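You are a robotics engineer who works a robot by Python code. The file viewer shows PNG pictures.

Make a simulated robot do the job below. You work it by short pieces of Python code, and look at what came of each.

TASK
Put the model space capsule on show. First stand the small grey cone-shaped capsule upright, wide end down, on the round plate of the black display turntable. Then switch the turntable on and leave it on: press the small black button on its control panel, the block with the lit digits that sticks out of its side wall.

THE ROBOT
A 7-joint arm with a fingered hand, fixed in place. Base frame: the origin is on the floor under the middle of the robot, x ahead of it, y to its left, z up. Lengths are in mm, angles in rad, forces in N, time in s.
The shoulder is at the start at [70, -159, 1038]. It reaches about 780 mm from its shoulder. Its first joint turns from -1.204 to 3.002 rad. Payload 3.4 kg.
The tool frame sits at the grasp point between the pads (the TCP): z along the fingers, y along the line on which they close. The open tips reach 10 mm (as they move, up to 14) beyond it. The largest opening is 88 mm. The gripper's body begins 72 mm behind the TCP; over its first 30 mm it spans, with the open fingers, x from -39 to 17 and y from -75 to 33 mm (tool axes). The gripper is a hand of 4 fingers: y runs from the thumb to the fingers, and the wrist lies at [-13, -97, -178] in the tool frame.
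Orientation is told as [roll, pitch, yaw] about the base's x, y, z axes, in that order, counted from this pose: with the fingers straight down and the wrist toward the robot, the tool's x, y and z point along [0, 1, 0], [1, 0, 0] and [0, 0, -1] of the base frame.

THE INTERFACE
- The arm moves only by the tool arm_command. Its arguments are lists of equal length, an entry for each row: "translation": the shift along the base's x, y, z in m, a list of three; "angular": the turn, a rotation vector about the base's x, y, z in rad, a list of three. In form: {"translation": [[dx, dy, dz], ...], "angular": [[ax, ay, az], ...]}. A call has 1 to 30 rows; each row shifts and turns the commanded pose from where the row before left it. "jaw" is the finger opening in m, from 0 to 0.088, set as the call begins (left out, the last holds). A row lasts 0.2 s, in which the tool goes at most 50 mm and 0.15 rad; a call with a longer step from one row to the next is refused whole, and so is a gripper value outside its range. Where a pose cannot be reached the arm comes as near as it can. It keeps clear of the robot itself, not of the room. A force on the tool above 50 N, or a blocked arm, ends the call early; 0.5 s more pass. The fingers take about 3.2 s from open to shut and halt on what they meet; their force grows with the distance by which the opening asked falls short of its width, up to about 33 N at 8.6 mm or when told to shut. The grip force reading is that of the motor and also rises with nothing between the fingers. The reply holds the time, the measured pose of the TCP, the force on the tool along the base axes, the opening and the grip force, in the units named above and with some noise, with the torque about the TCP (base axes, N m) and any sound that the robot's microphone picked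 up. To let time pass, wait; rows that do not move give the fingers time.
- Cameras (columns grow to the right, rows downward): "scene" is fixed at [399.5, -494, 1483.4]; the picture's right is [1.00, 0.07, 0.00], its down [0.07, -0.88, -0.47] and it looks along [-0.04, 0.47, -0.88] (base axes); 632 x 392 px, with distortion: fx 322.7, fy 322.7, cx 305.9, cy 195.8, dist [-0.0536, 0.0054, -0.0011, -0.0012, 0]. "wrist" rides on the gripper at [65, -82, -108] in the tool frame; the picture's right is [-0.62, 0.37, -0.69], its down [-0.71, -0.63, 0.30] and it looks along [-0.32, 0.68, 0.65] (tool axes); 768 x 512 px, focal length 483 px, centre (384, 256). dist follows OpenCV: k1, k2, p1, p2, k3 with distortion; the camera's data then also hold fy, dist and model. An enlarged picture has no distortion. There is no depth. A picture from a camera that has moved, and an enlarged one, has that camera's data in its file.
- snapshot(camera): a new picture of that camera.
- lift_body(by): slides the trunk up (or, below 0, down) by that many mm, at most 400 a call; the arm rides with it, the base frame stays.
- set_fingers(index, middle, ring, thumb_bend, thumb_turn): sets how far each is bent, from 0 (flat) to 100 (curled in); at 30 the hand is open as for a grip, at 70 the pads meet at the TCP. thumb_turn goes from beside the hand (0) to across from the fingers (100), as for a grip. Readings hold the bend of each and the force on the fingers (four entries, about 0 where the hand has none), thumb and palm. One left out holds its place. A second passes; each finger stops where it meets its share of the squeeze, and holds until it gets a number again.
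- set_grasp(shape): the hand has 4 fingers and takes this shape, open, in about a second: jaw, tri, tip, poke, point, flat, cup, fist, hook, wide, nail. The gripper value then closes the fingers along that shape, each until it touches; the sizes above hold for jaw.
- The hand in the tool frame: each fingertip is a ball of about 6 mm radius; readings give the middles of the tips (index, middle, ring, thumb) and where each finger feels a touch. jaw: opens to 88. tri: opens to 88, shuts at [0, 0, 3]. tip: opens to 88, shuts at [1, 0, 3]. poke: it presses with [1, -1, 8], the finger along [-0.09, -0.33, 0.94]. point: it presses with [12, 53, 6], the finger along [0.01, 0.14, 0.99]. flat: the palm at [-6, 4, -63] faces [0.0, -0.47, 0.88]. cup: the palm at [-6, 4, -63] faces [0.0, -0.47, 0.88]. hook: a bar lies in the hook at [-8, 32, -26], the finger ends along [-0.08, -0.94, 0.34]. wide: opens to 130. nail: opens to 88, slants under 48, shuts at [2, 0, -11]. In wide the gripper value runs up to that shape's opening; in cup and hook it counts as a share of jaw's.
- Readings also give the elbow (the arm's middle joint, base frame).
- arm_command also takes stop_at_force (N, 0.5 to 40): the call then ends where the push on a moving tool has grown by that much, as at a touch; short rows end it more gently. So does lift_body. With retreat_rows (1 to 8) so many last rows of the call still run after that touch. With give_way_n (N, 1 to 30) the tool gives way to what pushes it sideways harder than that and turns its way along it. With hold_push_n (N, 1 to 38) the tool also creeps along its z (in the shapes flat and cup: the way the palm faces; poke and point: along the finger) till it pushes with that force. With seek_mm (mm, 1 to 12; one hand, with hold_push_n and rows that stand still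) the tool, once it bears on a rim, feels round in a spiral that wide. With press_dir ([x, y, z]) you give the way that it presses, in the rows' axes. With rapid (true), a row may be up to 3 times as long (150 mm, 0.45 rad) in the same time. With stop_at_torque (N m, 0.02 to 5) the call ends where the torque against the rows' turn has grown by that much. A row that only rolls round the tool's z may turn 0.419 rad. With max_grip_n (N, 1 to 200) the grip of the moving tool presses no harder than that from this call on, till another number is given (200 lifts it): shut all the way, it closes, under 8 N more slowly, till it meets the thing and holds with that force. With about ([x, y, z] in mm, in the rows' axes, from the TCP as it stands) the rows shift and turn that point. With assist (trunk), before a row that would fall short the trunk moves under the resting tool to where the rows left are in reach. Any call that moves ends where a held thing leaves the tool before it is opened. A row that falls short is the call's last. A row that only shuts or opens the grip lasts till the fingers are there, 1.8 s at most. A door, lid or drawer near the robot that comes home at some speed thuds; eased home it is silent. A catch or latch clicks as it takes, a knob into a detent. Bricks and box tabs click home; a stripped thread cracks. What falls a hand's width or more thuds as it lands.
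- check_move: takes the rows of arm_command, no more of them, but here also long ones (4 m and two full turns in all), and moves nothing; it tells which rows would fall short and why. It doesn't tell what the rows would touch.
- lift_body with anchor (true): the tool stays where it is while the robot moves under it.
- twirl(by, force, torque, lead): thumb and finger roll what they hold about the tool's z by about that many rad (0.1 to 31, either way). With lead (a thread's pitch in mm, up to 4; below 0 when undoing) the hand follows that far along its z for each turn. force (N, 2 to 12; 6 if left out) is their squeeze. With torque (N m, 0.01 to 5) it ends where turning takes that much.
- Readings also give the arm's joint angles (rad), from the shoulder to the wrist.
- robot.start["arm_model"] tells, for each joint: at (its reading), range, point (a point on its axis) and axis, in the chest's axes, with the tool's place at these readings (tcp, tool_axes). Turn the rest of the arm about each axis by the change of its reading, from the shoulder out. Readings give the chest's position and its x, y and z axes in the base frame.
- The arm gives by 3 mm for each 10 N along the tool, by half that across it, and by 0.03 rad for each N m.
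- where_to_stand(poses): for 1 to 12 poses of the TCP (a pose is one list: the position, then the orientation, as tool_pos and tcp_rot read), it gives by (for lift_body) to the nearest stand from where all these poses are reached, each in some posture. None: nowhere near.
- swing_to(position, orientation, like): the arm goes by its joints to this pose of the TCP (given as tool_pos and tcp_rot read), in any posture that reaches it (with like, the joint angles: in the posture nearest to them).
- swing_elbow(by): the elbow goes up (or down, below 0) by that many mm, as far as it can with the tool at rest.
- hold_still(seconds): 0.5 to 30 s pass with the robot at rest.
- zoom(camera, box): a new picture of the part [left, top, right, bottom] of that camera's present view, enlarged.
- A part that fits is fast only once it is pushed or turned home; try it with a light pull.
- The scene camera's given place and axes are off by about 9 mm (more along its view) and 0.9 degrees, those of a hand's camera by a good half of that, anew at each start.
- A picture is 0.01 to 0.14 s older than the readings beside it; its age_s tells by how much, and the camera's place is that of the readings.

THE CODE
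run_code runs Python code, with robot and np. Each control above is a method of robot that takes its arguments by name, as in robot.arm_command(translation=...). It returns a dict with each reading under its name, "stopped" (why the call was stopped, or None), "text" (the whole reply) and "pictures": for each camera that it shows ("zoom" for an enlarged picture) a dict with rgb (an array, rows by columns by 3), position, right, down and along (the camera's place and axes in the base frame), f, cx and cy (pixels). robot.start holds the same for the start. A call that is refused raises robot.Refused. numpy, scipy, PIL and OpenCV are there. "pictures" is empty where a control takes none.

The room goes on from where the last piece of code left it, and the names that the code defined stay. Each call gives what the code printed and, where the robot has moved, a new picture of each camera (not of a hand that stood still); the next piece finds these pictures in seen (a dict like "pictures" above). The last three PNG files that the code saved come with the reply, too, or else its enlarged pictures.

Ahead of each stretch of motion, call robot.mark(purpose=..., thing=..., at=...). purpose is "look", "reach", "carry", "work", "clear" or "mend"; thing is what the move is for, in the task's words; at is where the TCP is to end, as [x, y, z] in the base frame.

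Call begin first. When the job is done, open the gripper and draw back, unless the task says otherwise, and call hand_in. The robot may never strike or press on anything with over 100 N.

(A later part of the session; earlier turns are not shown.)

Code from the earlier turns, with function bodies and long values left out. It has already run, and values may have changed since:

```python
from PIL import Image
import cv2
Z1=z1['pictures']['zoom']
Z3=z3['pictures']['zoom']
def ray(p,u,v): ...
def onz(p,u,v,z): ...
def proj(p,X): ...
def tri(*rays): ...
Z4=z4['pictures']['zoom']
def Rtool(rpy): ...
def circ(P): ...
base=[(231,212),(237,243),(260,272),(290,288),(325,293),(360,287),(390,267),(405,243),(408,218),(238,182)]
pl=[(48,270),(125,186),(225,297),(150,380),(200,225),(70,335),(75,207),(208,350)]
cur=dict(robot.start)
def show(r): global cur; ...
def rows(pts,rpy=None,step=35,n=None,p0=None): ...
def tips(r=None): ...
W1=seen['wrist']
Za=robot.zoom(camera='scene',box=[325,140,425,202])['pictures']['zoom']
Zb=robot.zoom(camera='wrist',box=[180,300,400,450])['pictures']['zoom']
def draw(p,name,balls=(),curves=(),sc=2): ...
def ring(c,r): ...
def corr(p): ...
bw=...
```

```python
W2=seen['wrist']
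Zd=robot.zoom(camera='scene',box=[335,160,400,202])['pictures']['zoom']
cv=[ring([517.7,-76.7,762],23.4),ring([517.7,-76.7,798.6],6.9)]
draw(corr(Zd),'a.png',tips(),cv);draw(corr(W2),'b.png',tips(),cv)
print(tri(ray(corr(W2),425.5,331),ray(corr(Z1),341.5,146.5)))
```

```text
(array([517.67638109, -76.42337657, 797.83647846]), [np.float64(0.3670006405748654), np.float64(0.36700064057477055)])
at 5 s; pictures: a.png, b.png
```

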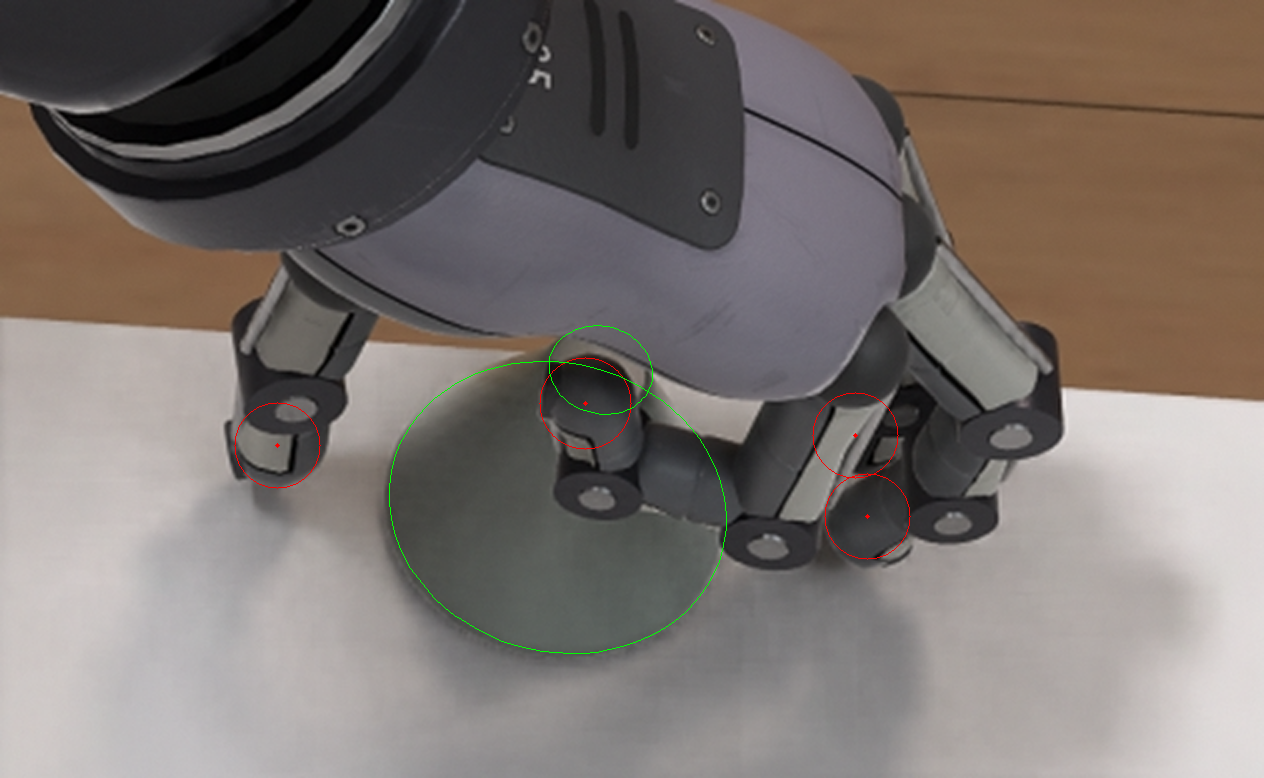

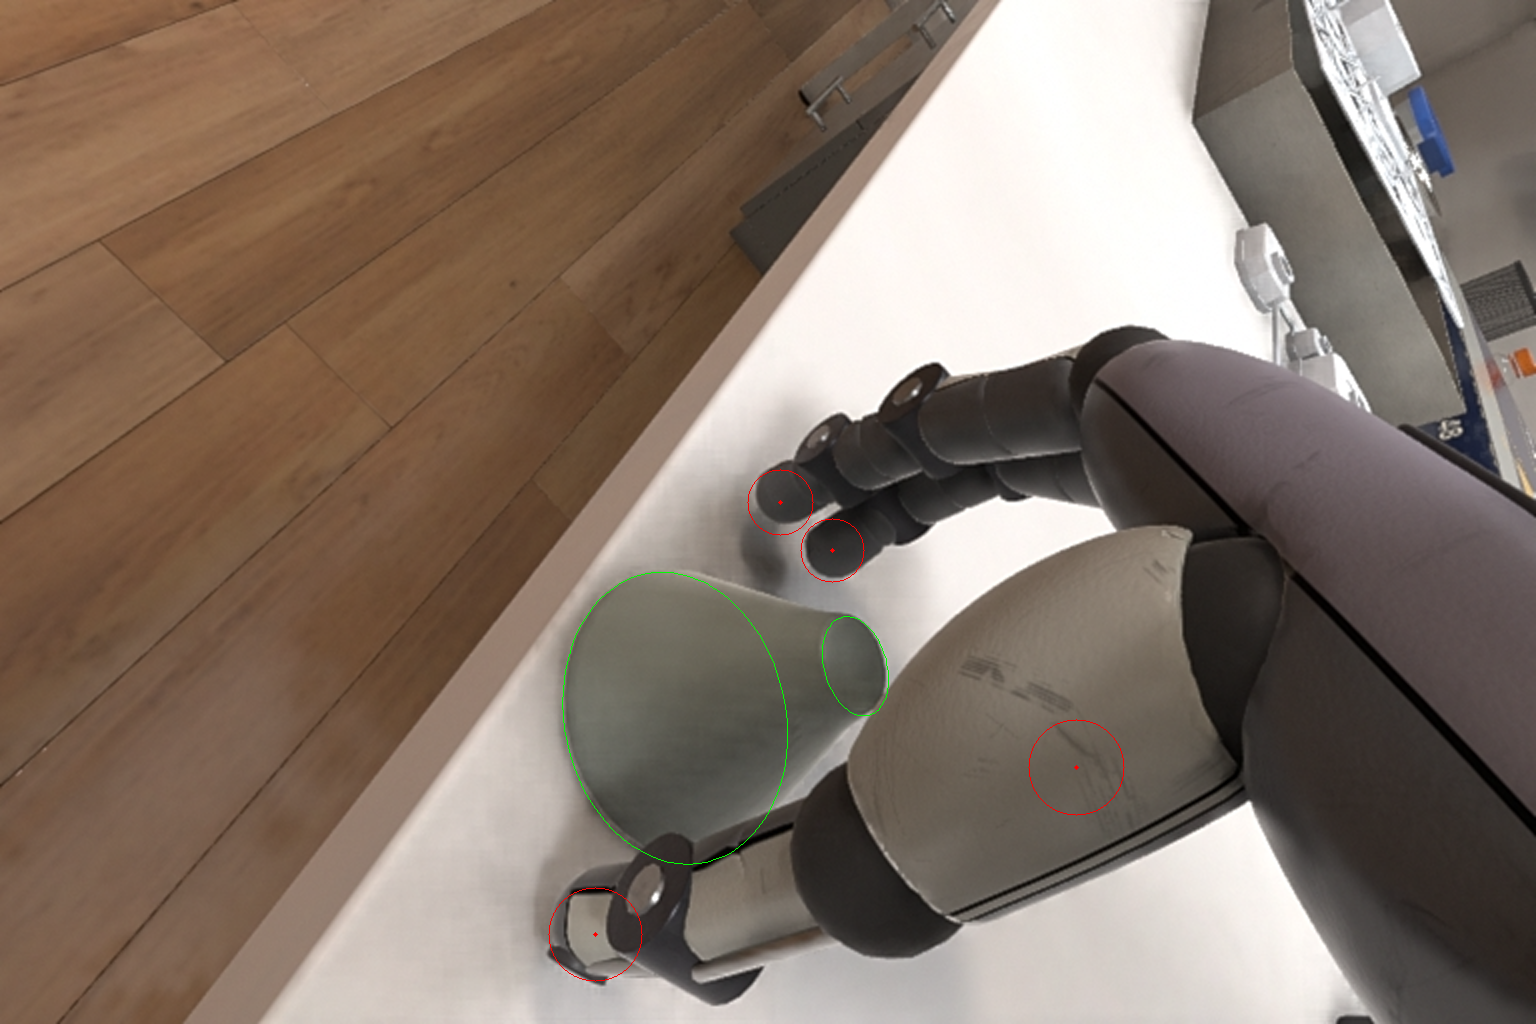

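```python
show(robot.arm_command(translation=[[0,-0.0015,-0.0015],[0,0,0]],angular=[[0,0,0]]*2,jaw=0.0,max_grip_n=6))
print(tips())
```

```text
t: 6.2
tool_pos: [518.0, -77.4, 773.5]
tcp_rot: [-0.005, -0.008, -0.002]
force: [-1.0, 0.3, 0.3]
ft_torque: [0.01, 0.0, -0.05]
finger_gap: 53.0
finger_force: 0.1
shape: tri
bend: [47.0, 50.0, 95.0, 44.0, 99.0]
finger forces: [0.0, 0.0, 0.1, 0.0, 0.0, 0.1]
fingertips: [[7.1, 30.8, 4.9], [-7.3, 28.6, 2.9], [-21.4, -5.6, -47.0], [-0.5, -34.5, 3.0]]
joint angles: [2.168, 0.377, 0.52, 1.957, 0.908, 0.66, -1.201]
elbow: [301.9, -246.2, 1164.8]
joints allow a turn about the tool's z of: [5.76, -3.316]
trunk travel left (down, up): [-661.0, 179.0]
chest position: [0.8, -1.1, 1038.7]
chest axes: [[1.0, 0.0, -0.0007], [0.0, 1.0, 0.0009], [0.0007, -0.0009, 1.0]]
[[548.85258663 -70.38627975 768.8111167 ]
 [546.60730622 -84.77163801 770.86542529]
 [511.98101444 -98.55273782 820.56010514]
 [483.5241224  -77.84604287 770.22663635]]
at 6 s; pictures: scene, wrist
```

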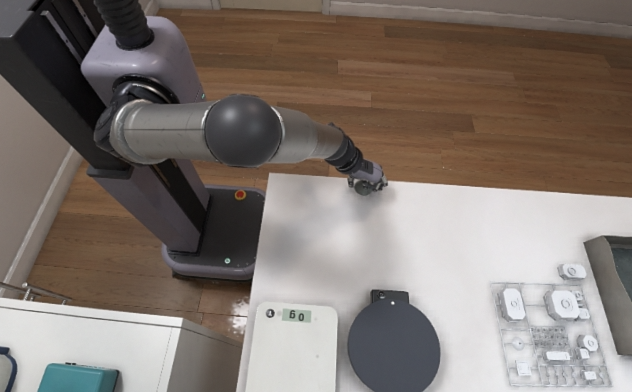

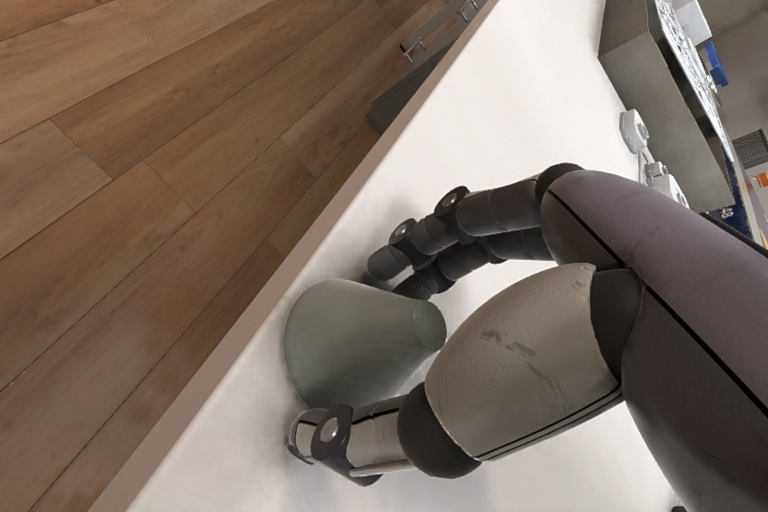

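```python
show(robot.hold_still(seconds=0.6))
print(tips())
```

```text
t: 7.3
tool_pos: [517.9, -77.3, 773.8]
tcp_rot: [-0.005, -0.008, -0.002]
force: [-0.2, -0.9, 1.9]
mean force: [0.21, -0.39, 0.71]
ft_torque: [0.01, 0.01, -0.02]
finger_gap: 33.3
finger_force: 4.1
shape: tri
bend: [58.0, 58.0, 96.0, 53.0, 100.0]
finger forces: [1.4, 2.7, 0.1, 0.0, 4.3, 0.0]
fingertips: [[6.6, 18.5, 3.4], [-6.5, 19.4, 3.8], [-20.9, -5.7, -47.5], [-0.6, -28.2, 2.5]]
touch: [[6.1, 14.9, 5.6], [-4.0, 16.6, 7.6], -, [0.9, -24.9, 4.0]]
joint angles: [2.169, 0.377, 0.52, 1.957, 0.908, 0.66, -1.201]
elbow: [301.9, -246.2, 1164.8]
trunk travel left (down, up): [-661.0, 179.0]
chest position: [0.7, -1.1, 1038.7]
chest axes: [[1.0, 0.0, -0.0007], [0.0, 1.0, 0.0009], [0.0007, -0.0009, 1.0]]
[[536.44000014 -70.75414931 770.51515091]
 [537.31644182 -83.85776464 770.18786627]
 [511.77804292 -97.95003713 821.35678299]
 [489.71970931 -77.85613302 771.07751355]]
at 7 s; pictures: scene, wrist
```

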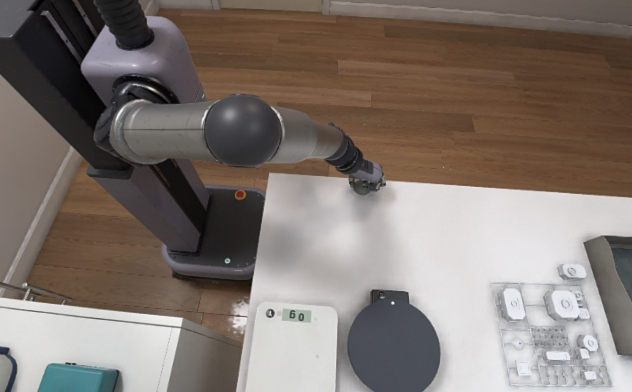

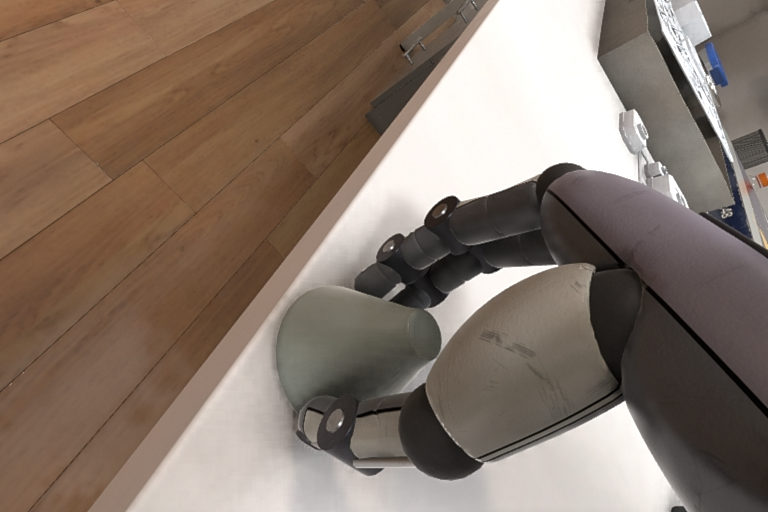

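```python
W3=seen['wrist'];c3=dict(cur)
robot.mark(purpose='carry',thing='small grey cone-shaped capsule',at=[573,-451,815])
show(robot.arm_command(translation=[[0,0,0.002],[0,0,0.004],[0,-0.002,0.006],[0.0005,-0.004,0.007],[0.0005,-0.005,0.006]],angular=[[0,0,0]]*5))
```

```text
t: 8.8
tool_pos: [520.8, -87.3, 797.7]
tcp_rot: [-0.003, -0.008, -0.002]
force: [0.6, -0.5, -0.1]
ft_torque: [0.0, 0.0, 0.0]
finger_gap: 31.7
finger_force: 6.1
shape: tri
bend: [59.0, 59.0, 100.0, 54.0, 100.0]
finger forces: [2.1, 3.1, 0.1, 0.0, 4.9, 0.1]
fingertips: [[6.8, 17.0, 3.4], [-7.0, 17.6, 3.7], [-21.0, -4.3, -53.9], [-0.4, -28.0, 3.2]]
touch: [[6.4, 14.2, 4.7], [-4.3, 14.6, 7.6], -, [-0.3, -23.7, 5.0]]
joint angles: [2.258, 0.396, 0.489, 1.977, 0.988, 0.618, -1.274]
elbow: [287.2, -252.8, 1183.5]
joints allow a turn about the tool's z of: [5.76, -3.316]
trunk travel left (down, up): [-661.0, 179.0]
chest position: [-0.0, 0.1, 1038.8]
chest axes: [[1.0, 0.0, -0.0007], [0.0, 1.0, 0.0011], [0.0007, -0.0011, 1.0]]
at 9 s; pictures: scene, wrist
```

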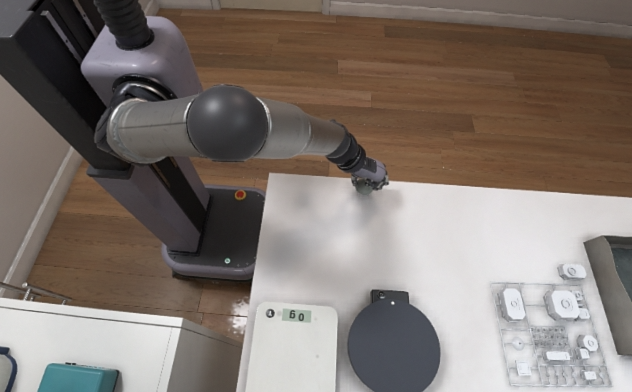

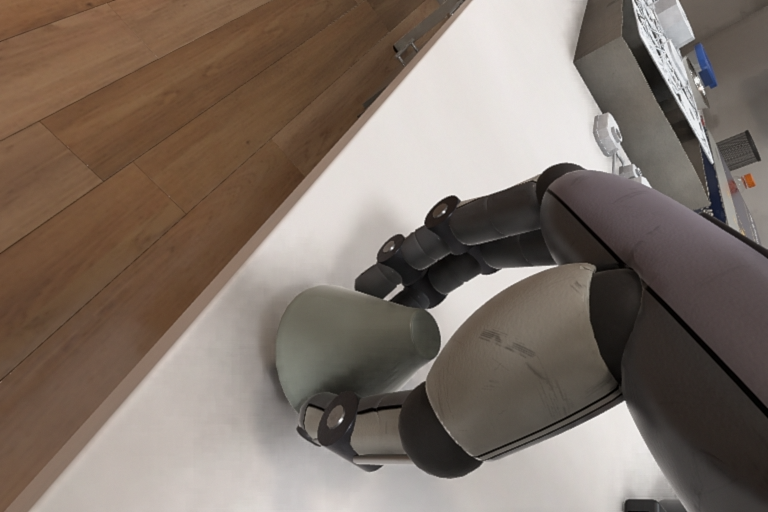

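```python
W4=seen['wrist']
Ze=robot.zoom(camera='wrist',box=[600,440,768,512]);print(Ze['text']);Ze=Ze['pictures']['zoom']
cv=[]
for z in (790,800,810,820):
    c,r,_=circ([onz(corr(Z4),*p,z) for p in pl]);cv.append(ring([*c,z],r));print(z,c,r)
draw(corr(W1),'a.png',[],cv,sc=4)
Image.open('a.png').crop((2200,1800,3072,2048)).save('a.png')
draw(corr(Ze),'b.png',[],cv,sc=1)
for z in (780,785,790,795,800):
    X=onz(corr(Z3),490,113,z);print(X,proj(corr(W1),X)*4-[2200,1800],proj(corr(W1),[X[0],X[1],760])*4-[2200,1800])
```

```text
4.57 times; it has an f, cx and cy of its own
790 [ 573.  -449.8] 90.8
800 [ 570.5 -450.5] 89.4
810 [ 568.  -451.2] 88.1
820 [ 565.5 -451.8] 86.8
[ 609.96233139 -338.58422357  780.        ] [251.41105209 224.78992598] [140.19760304 220.98366404]
[ 608.46933561 -339.71382218  785.        ] [283.34107041 237.97389049] [142.5547974  232.58483175]
[ 606.97633983 -340.84342078  790.        ] [316.03942118 251.47510092] [144.92090879 244.22988558]
[ 605.48334405 -341.97301939  795.        ] [349.53417472 265.30514754] [147.29598792 255.91907501]
[ 603.99034828 -343.102618    800.        ] [383.85478556 279.4761922 ] [149.68008587 267.65265144]
at 9 s; pictures: a.png, b.png
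```

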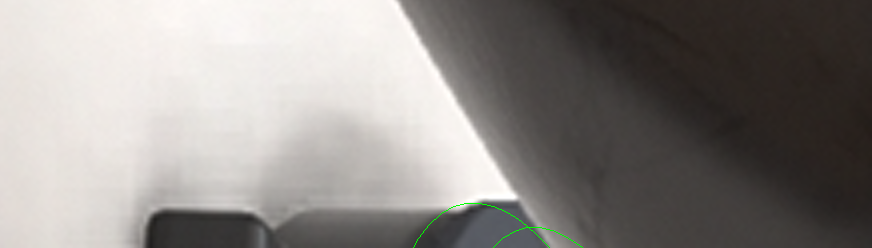

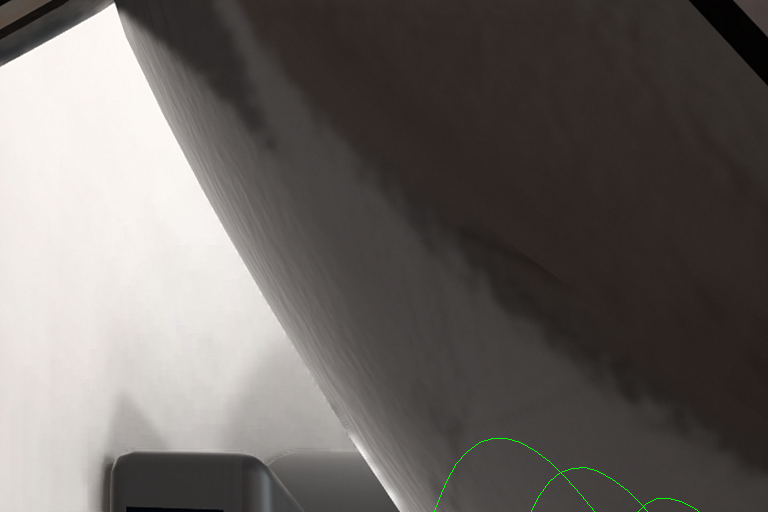

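```python
robot.mark(purpose='carry',thing='small grey cone-shaped capsule',at=[575,-450,811])
show(robot.arm_command(**rows([[540,-220,848],[572,-430,848],[575,-450,828]],rpy=[0,0,0],step=38)))
```

```text
t: 12.6
tool_pos: [573.7, -450.4, 826.1]
tcp_rot: [0.0, 0.0, 0.003]
force: [0.7, -0.2, 0.3]
ft_torque: [-0.01, -0.02, 0.02]
finger_gap: 31.8
finger_force: 5.9
shape: tri
bend: [59.0, 59.0, 100.0, 54.0, 100.0]
finger forces: [1.9, 2.9, 0.1, 0.0, 4.5, 0.0]
fingertips: [[6.8, 17.0, 3.4], [-7.0, 17.6, 3.7], [-21.0, -4.9, -54.9], [-0.4, -28.0, 3.2]]
touch: [[5.8, 13.8, 4.8], [-3.4, 14.9, 6.9], -, [1.8, -24.3, 5.5]]
joint angles: [2.199, 0.524, -0.384, 1.173, 0.845, -0.541, -1.288]
elbow: [276.3, -309.6, 1157.5]
joints allow a turn about the tool's z of: [1.92, -0.698]
trunk travel left (down, up): [-661.0, 179.0]
chest position: [0.9, -1.7, 1038.6]
chest axes: [[1.0, 0.0, -0.0008], [0.0, 1.0, 0.0018], [0.0008, -0.0018, 1.0]]
at 13 s; pictures: scene, wrist
```

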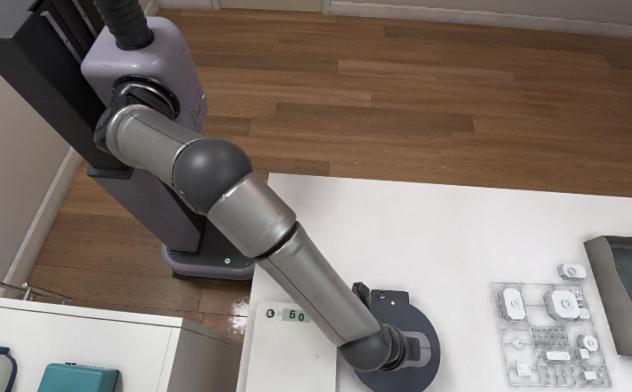

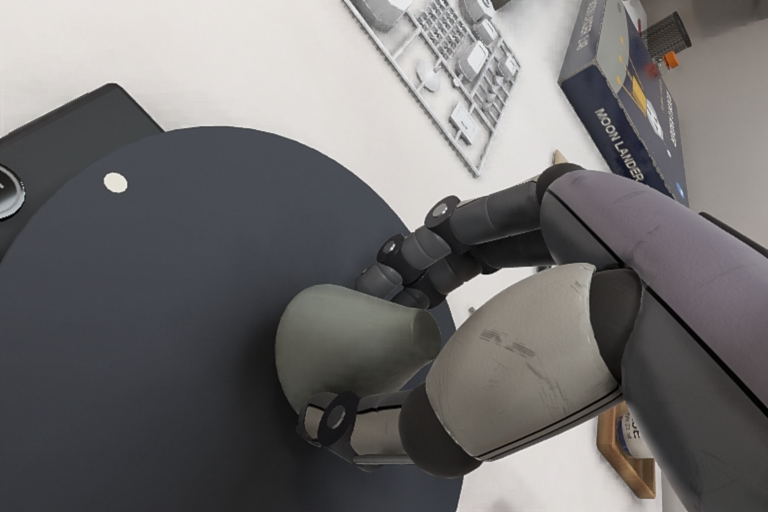

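```python
W5=seen['wrist']
print('dot',tri(ray(corr(W5),115.5,182.5),ray(corr(Z3),341,221.5)))
print('corner',tri(ray(corr(W5),115,84),ray(corr(Z3),488,115)))
pw=[(0,262),(50,200),(165,132),(220,126),(300,143),(370,187),(410,232),(455,330),(460,490)]
for z in (792,796,800): print(z,circ([onz(corr(W5),*p,z) for p in pw]),circ([onz(corr(Z4),*p,z) for p in pl])[:2])
Zf=robot.zoom(camera='wrist',box=[0,120,180,240])['pictures']['zoom']
```

```text
dot (array([ 569.33782825, -369.8785218 ,  801.90007476]), [np.float64(0.790880762903398), np.float64(0.7908807629033415)])
corner (array([ 610.05554402, -340.12494385,  778.55666187]), [np.float64(1.3698178759347779), np.float64(1.3698178759348771)])
792 (array([ 574.9, -453.8]), np.float64(92.3), array([ 0.3, -0.4,  0. ,  0. , -0.1,  0.2,  0.2, -0.4,  0.2])) (array([ 572.5, -449.9]), np.float64(90.5))
796 (array([ 572.6, -452. ]), np.float64(89.7), array([ 0.3, -0.4,  0. ,  0. , -0.1,  0.2,  0.2, -0.4,  0.2])) (array([ 571.5, -450.2]), np.float64(90.0))
800 (array([ 570.2, -450.1]), np.float64(87.1), array([ 0.3, -0.4,  0. ,  0. , -0.1,  0.2,  0.2, -0.4,  0.1])) (array([ 570.5, -450.5]), np.float64(89.4))
at 13 s; pictures: 028_zoom.png
```

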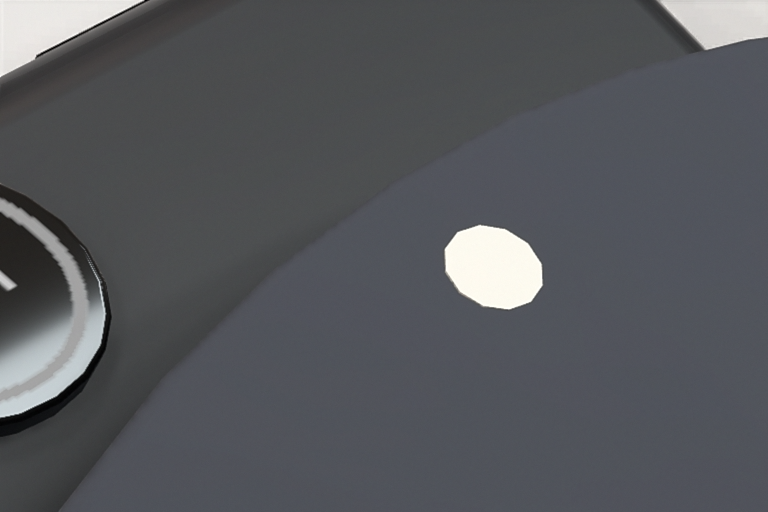

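```python
tr=[[0.001,-0.0003,-0.004],[0.001,-0.0003,-0.004],[0.0005,0,-0.003]]+[[0,0,-0.0015]]*7
show(robot.arm_command(translation=tr,angular=[[0,0,0]]*len(tr),stop_at_force=2.5));print(cur['stopped'])
```

```text
t: 14.7
tool_pos: [576.1, -450.8, 813.2]
tcp_rot: [0.0, -0.006, 0.001]
force: [0.6, 0.1, 0.5]
ft_torque: [0.04, -0.03, 0.01]
finger_gap: 32.4
finger_force: 6.1
shape: tri
bend: [59.0, 59.0, 100.0, 54.0, 100.0]
finger forces: [2.5, 3.4, 0.0, 0.0, 4.6, 0.0]
fingertips: [[6.8, 17.0, 3.4], [-7.0, 17.6, 3.7], [-21.0, -4.9, -54.9], [-0.4, -28.0, 3.2]]
touch: [[6.2, 13.8, 4.0], [-3.8, 16.2, 9.0], -, [0.5, -24.3, 5.1]]
joint angles: [2.164, 0.543, -0.354, 1.155, 0.852, -0.522, -1.307]
elbow: [278.7, -313.5, 1150.3]
joints allow a turn about the tool's z of: [1.92, -0.698]
trunk travel left (down, up): [-661.0, 179.0]
chest position: [0.7, -1.5, 1038.7]
chest axes: [[1.0, 0.0, -0.0006], [0.0, 1.0, 0.0016], [0.0006, -0.0016, 1.0]]
stopped in row 8: the force on the tool changed by as much as was asked; the commanded pose now lies on the row's line, as far along as the tool got
stopped in row 8: the force on the tool changed by as much as was asked; the commanded pose now lies on the row's line, as far along as the tool got
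at 15 s; pictures: scene, wrist
```

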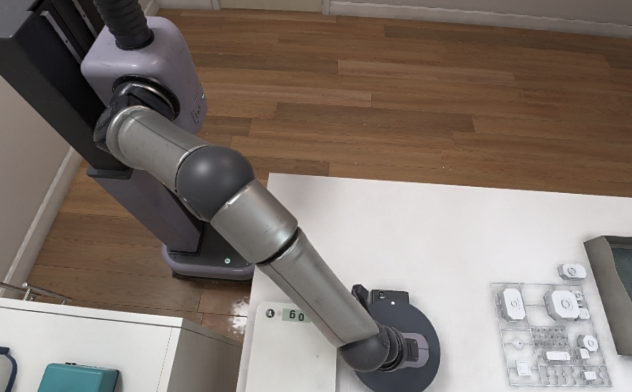

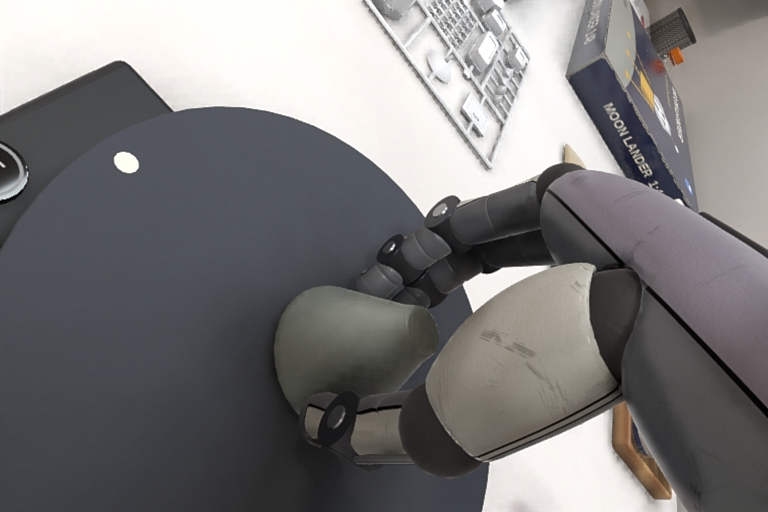

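```python
W6=seen['wrist']
for z in (782,785,788): print(onz(corr(Z3),233,137,z))
mv=rows([[576,-449,856],[552,-349,845]],rpy=[-0.2,0,0],step=28)
print(robot.check_move(**mv)['text'])
robot.mark(purpose='clear',thing='small grey cone-shaped capsule',at=[552,-349,845])
show(robot.arm_command(translation=[[0,0,0]],angular=[[0,0,0]],jaw=0.058))
if max(cur['finger forces'])<0.5 and cur['finger_gap']>48:
    show(robot.arm_command(**rows([[576,-449,856],[552,-349,845]],rpy=[-0.2,0,0],step=28)))
```

```text
[ 551.13997582 -348.7042511   782.        ]
[ 550.4938217  -349.34055742  785.        ]
[ 549.84766759 -349.97686373  788.        ]
every row is in reach
fingertips at the last pose, as now bent (base frame): [[570.0, -343.0, 842.0], [570.0, -357.0, 844.0], [548.0, -359.0, 904.0], [524.0, -350.0, 843.0]]
t: 16.0
tool_pos: [576.8, -452.1, 812.1]
tcp_rot: [0.0, 0.004, 0.002]
force: [0.0, 0.1, -0.3]
mean force: [-0.11, 0.05, 0.52]
ft_torque: [0.01, 0.0, -0.03]
finger_gap: 58.7
finger_force: 0.0
shape: tri
bend: [44.0, 44.0, 96.0, 43.0, 99.0]
finger forces: [0.0, 0.0, 0.0, 0.0, 0.0, 0.0]
fingertips: [[7.6, 34.7, 3.4], [-7.2, 35.5, 3.2], [-20.8, -6.0, -47.0], [-0.8, -36.3, 2.7]]
joint angles: [2.154, 0.534, -0.363, 1.14, 0.846, -0.538, -1.288]
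elbow: [280.6, -308.3, 1142.9]
joints allow a turn about the tool's z of: [1.92, -0.698]
trunk travel left (down, up): [-661.0, 179.0]
chest position: [0.8, -1.5, 1038.7]
chest axes: [[1.0, 0.0, -0.0008], [0.0, 1.0, 0.0017], [0.0008, -0.0017, 1.0]]
t: 18.0
tool_pos: [550.1, -348.4, 848.4]
tcp_rot: [-0.202, 0.001, -0.003]
force: [0.0, -0.3, 0.2]
ft_torque: [-0.01, 0.01, 0.04]
finger_gap: 58.8
finger_force: 0.1
shape: tri
bend: [44.0, 44.0, 95.0, 43.0, 99.0]
finger forces: [0.0, 0.1, 0.0, 0.1, 0.1, 0.1]
fingertips: [[7.6, 34.7, 3.4], [-7.2, 35.5, 3.2], [-20.8, -6.0, -47.0], [-0.8, -36.3, 2.7]]
joint angles: [2.473, 0.312, -0.278, 1.712, 0.841, -0.056, -1.325]
elbow: [254.9, -251.6, 1229.7]
joints allow a turn about the tool's z of: [0.524, -1.745]
trunk travel left (down, up): [-661.0, 179.0]
chest position: [0.6, -1.3, 1038.7]
chest axes: [[1.0, 0.0, -0.0006], [0.0, 1.0, 0.0014], [0.0006, -0.0014, 1.0]]
at 18 s; pictures: scene, wrist
```

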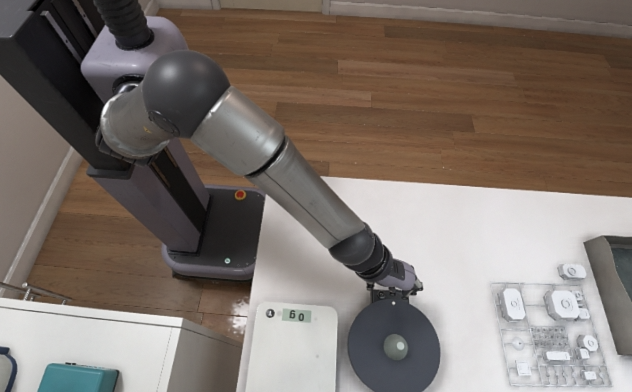

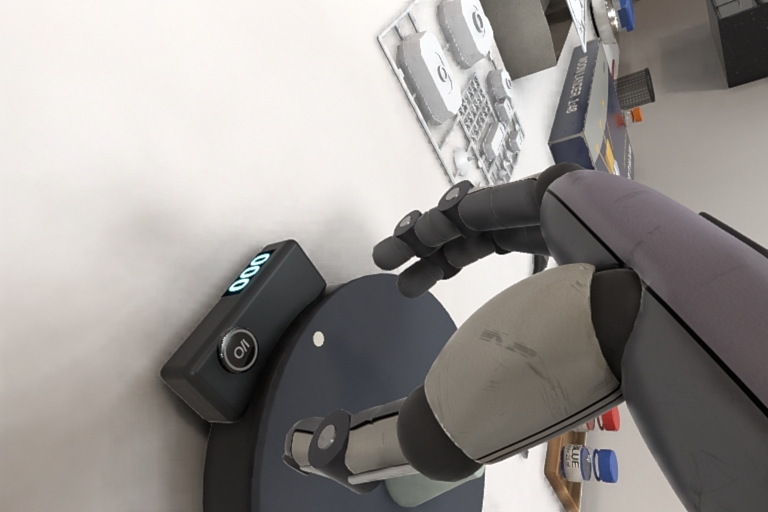

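```python
W7=seen['wrist']
Zg=robot.zoom(camera='wrist',box=[170,300,335,410])['pictures']['zoom']
robot.mark(purpose='reach',thing='small black button on the control panel',at=[551,-349,800])
show(robot.set_grasp(shape='poke'));print(tips())
print(tri(ray(corr(W7),241,350),ray(corr(Z3),233,137)))
print(tri(ray(corr(W7),319,339),ray(corr(Z3),341,221.5),ray(corr(W5),115.5,182.5)))
Zh=robot.zoom(camera='scene',box=[340,250,450,370])['pictures']['zoom']
```

```text
t: 19.6
tool_pos: [550.3, -348.3, 848.6]
tcp_rot: [-0.202, 0.001, -0.001]
force: [-0.6, 0.5, 1.0]
ft_torque: [-0.03, 0.0, -0.02]
finger_gap: 0.2
finger_force: 0.0
shape: poke
bend: [68.0, 91.0, 91.0, 100.0, 92.0]
finger forces: [0.0, 0.1, 0.0, 0.1, 0.1, 0.0]
fingertips: [[1.1, 3.9, 3.4], [-7.7, -2.8, -36.2], [-21.2, -5.8, -40.1], [10.1, 1.3, -30.4]]
joint angles: [2.473, 0.312, -0.278, 1.712, 0.84, -0.056, -1.325]
elbow: [254.9, -251.6, 1229.7]
trunk travel left (down, up): [-661.0, 179.0]
chest position: [0.7, -1.2, 1038.7]
chest axes: [[1.0, 0.0, -0.0007], [0.0, 1.0, 0.0013], [0.0007, -0.0013, 1.0]]
[[ 554.19684004 -347.90840146  845.04454105]
 [ 547.53673091 -348.57790276  885.61158081]
 [ 544.53082005 -361.01795798  892.14377231]
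 [ 551.64374797 -332.30757265  876.35421785]]
(array([ 550.3214972 , -349.68399612,  787.33715503]), [np.float64(0.3506505232682448), np.float64(0.3506505232681853)])
(array([ 571.05052804, -369.15159053,  799.82411343]), [np.float64(1.7277764653769616), np.float64(1.114495783512131), np.float64(1.3419548698227886)])
at 20 s; pictures: scene, wrist, 035_zoom.png, 037_zoom.png
```

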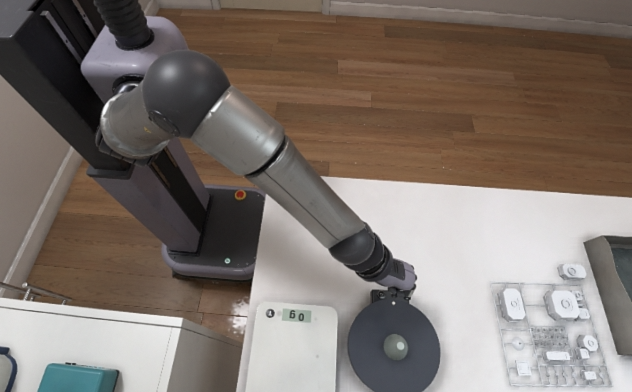

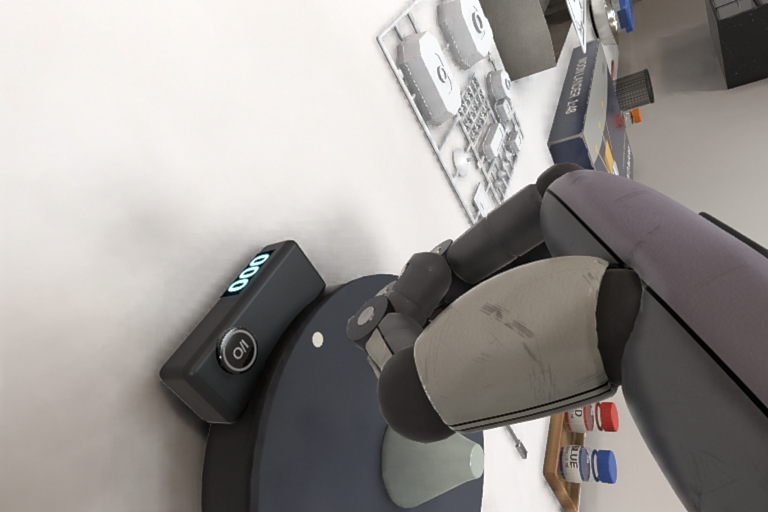

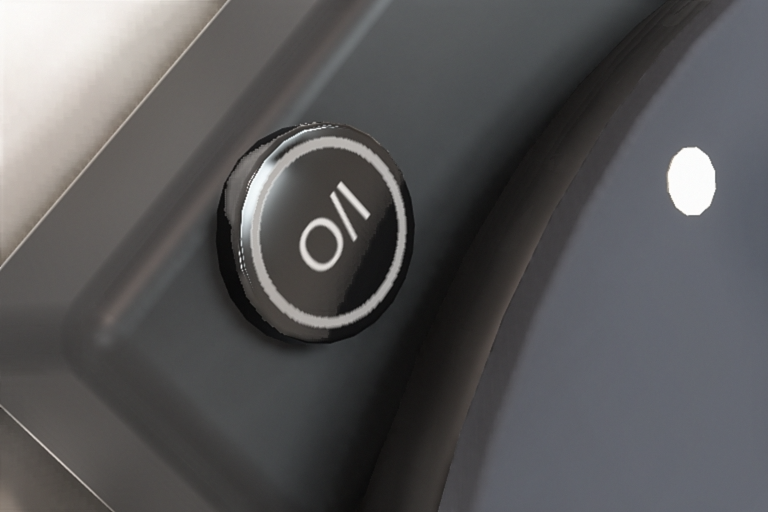

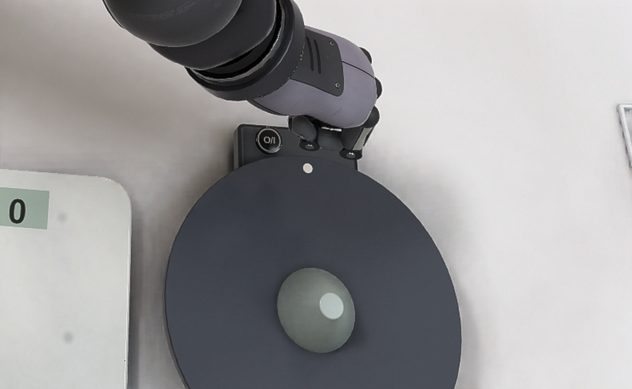

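```python
robot.mark(purpose='reach',thing='small black button on the control panel',at=[547,-349.3,805])
show(robot.arm_command(**rows([[547,-349.3,805]],step=18)));print(tips())
Zi=robot.zoom(camera='wrist',box=[250,250,490,410])['pictures']['zoom']
draw(corr(Zi),'a.png',tips()[:1],[ring([550.3,-349.7,787],9),ring([*tips()[0][:2],787],1.5)],sc=1)
```

```text
t: 21.1
tool_pos: [547.5, -350.0, 802.4]
tcp_rot: [-0.204, 0.001, -0.001]
force: [-0.7, 0.0, 0.0]
ft_torque: [-0.03, 0.01, -0.02]
finger_gap: 0.2
finger_force: 0.1
shape: poke
bend: [71.0, 93.0, 95.0, 100.0, 100.0]
finger forces: [0.0, 0.0, 0.0, 0.0, 0.0, 0.0]
fingertips: [[1.7, -0.3, 2.3], [-7.3, -3.5, -39.3], [-20.7, -5.6, -47.4], [5.0, -1.6, -34.7]]
joint angles: [2.395, 0.468, -0.161, 1.709, 0.763, 0.089, -1.368]
elbow: [258.9, -289.0, 1201.9]
joints allow a turn about the tool's z of: [2.618, -1.92]
trunk travel left (down, up): [-661.0, 179.0]
chest position: [0.7, -1.2, 1038.7]
chest axes: [[1.0, 0.0, -0.0007], [0.0, 1.0, 0.0014], [0.0007, -0.0014, 1.0]]
[[ 547.19860239 -348.80090149  799.80359436]
 [ 544.04078052 -349.18345973  842.36745004]
 [ 541.93994816 -360.66254029  853.01626278]
 [ 545.94489522 -338.07231511  835.36910648]]
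at 21 s; pictures: scene, wrist, a.png
```

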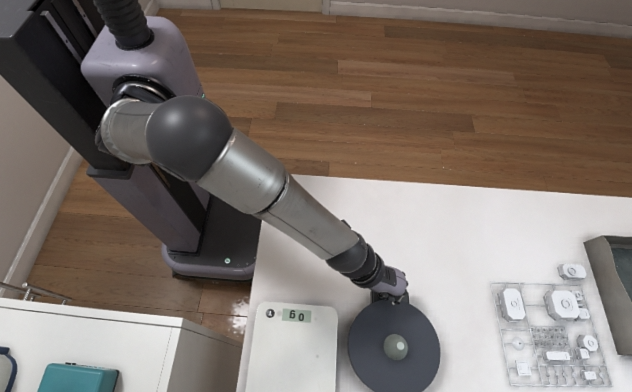

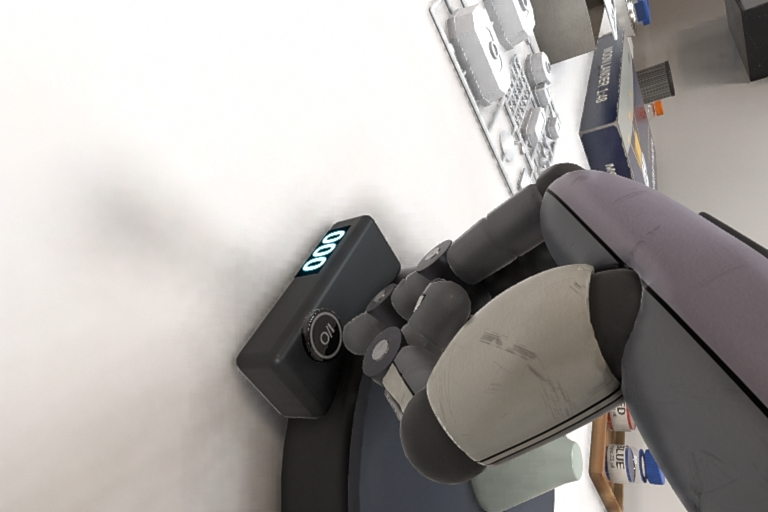

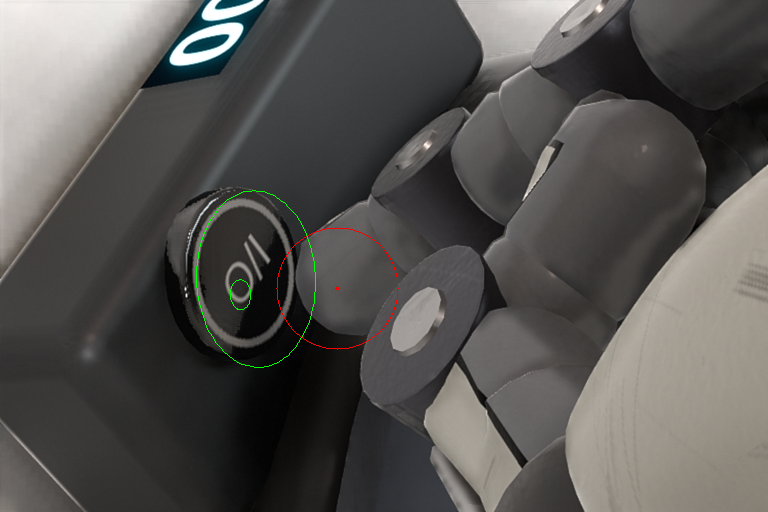

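```python
robot.mark(purpose='work',thing='small black button on the control panel',at=[550,-349.7,791])
tr=[[0.0015,0.0002,-0.003],[0.001,0.0001,-0.003]]+[[0,0,-0.0015]]*8+[[0,0,0.007],[0,0,0.009]]
show(robot.arm_command(translation=tr,angular=[[0,0,0]]*len(tr),stop_at_force=7,retreat_rows=2))
```

```text
t: 24.4
tool_pos: [549.7, -348.4, 808.4]
tcp_rot: [-0.202, -0.001, -0.003]
force: [-0.6, -0.2, -0.4]
ft_torque: [0.0, 0.04, -0.03]
finger_gap: 0.2
finger_force: 0.0
shape: poke
bend: [71.0, 93.0, 95.0, 100.0, 100.0]
finger forces: [0.1, 0.1, 0.0, 0.0, 0.1, 0.0]
fingertips: [[2.0, 1.9, 1.9], [-7.3, -3.5, -39.3], [-20.7, -5.6, -47.4], [5.0, -1.6, -34.7]]
joint angles: [2.4, 0.442, -0.173, 1.705, 0.764, 0.07, -1.349]
elbow: [259.8, -283.5, 1206.5]
joints allow a turn about the tool's z of: [2.618, -1.745]
a touch in row 10; it went on from row 11
trunk travel left (down, up): [-661.0, 179.0]
chest position: [0.2, -1.0, 1037.4]
chest axes: [[1.0, 0.0, -0.0006], [0.0, 1.0, 0.0013], [0.0006, -0.0013, 1.0]]
heard: click
at 24 s; pictures: scene, wrist
```

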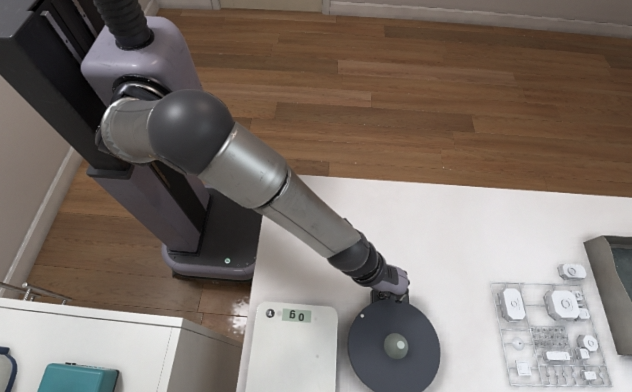

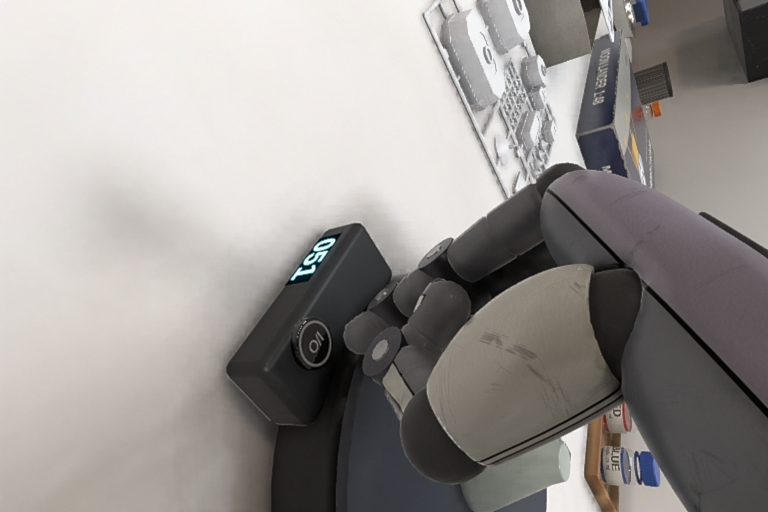

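```python
robot.mark(purpose='clear',thing='black display turntable',at=[520,-290,930])
r=robot.arm_command(**rows([[548,-342,860],[520,-290,930]],step=38));show(r)
Image.fromarray(robot.zoom(camera='scene',box=[335,280,455,392])['pictures']['zoom']['rgb']).save('a.png')
show(robot.set_grasp(shape='jaw'))
Image.fromarray(robot.zoom(camera='scene',box=[335,280,455,392])['pictures']['zoom']['rgb']).save('b.png')
```

```text
t: 26.3
tool_pos: [520.5, -289.4, 930.0]
tcp_rot: [-0.204, -0.001, -0.001]
force: [1.2, -0.6, -0.1]
ft_torque: [-0.04, 0.01, 0.0]
finger_gap: 0.2
finger_force: 0.0
shape: poke
bend: [71.0, 93.0, 95.0, 100.0, 100.0]
finger forces: [0.0, 0.1, 0.1, 0.1, 0.0, 0.1]
fingertips: [[2.0, 1.9, 1.9], [-7.3, -3.5, -39.3], [-20.7, -5.6, -47.4], [5.0, -1.6, -34.7]]
joint angles: [2.717, -0.012, -0.358, 1.922, 0.852, -0.211, -1.121]
elbow: [206.5, -167.1, 1279.2]
joints allow a turn about the tool's z of: [0.349, -2.967]
trunk travel left (down, up): [-661.0, 179.0]
chest position: [-0.0, -0.6, 1037.4]
chest axes: [[1.0, 0.0, -0.0004], [0.0, 1.0, 0.0008], [0.0004, -0.0008, 1.0]]
t: 27.5
tool_pos: [520.5, -289.5, 929.8]
tcp_rot: [-0.202, 0.001, -0.001]
force: [0.1, -0.6, -0.4]
ft_torque: [0.01, -0.03, 0.0]
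finger_gap: 79.8
finger_force: 0.0
shape: jaw
bend: [31.0, 35.0, 37.0, 35.0, 98.0]
finger forces: [0.0, 0.0, 0.1, 0.0, 0.0, 0.0]
fingertips: [[5.4, 48.0, 3.4], [-10.2, 45.1, 4.4], [-22.3, 42.8, 2.3], [-0.5, -46.5, 1.7]]
joint angles: [2.717, -0.014, -0.358, 1.922, 0.85, -0.213, -1.121]
elbow: [206.5, -167.1, 1279.2]
trunk travel left (down, up): [-661.0, 179.0]
chest position: [0.1, -0.8, 1037.4]
chest axes: [[1.0, 0.0, -0.0005], [0.0, 1.0, 0.001], [0.0005, -0.001, 1.0]]
at 28 s; pictures: scene, wrist, a.png, b.png
```

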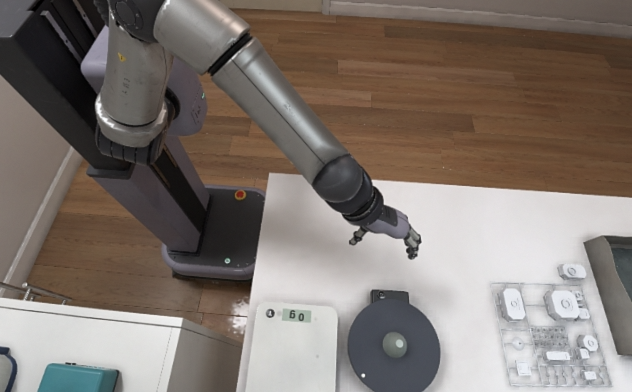

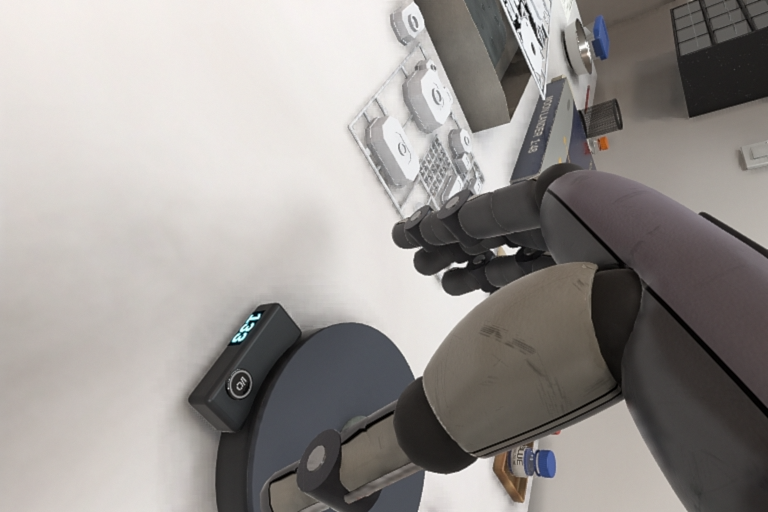

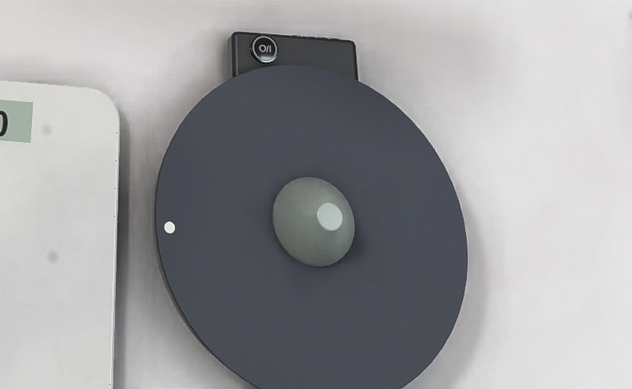

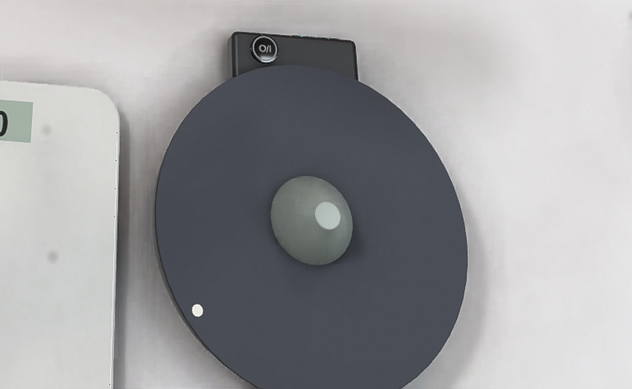

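Request:
hand_in()

```text
Handed in.
```

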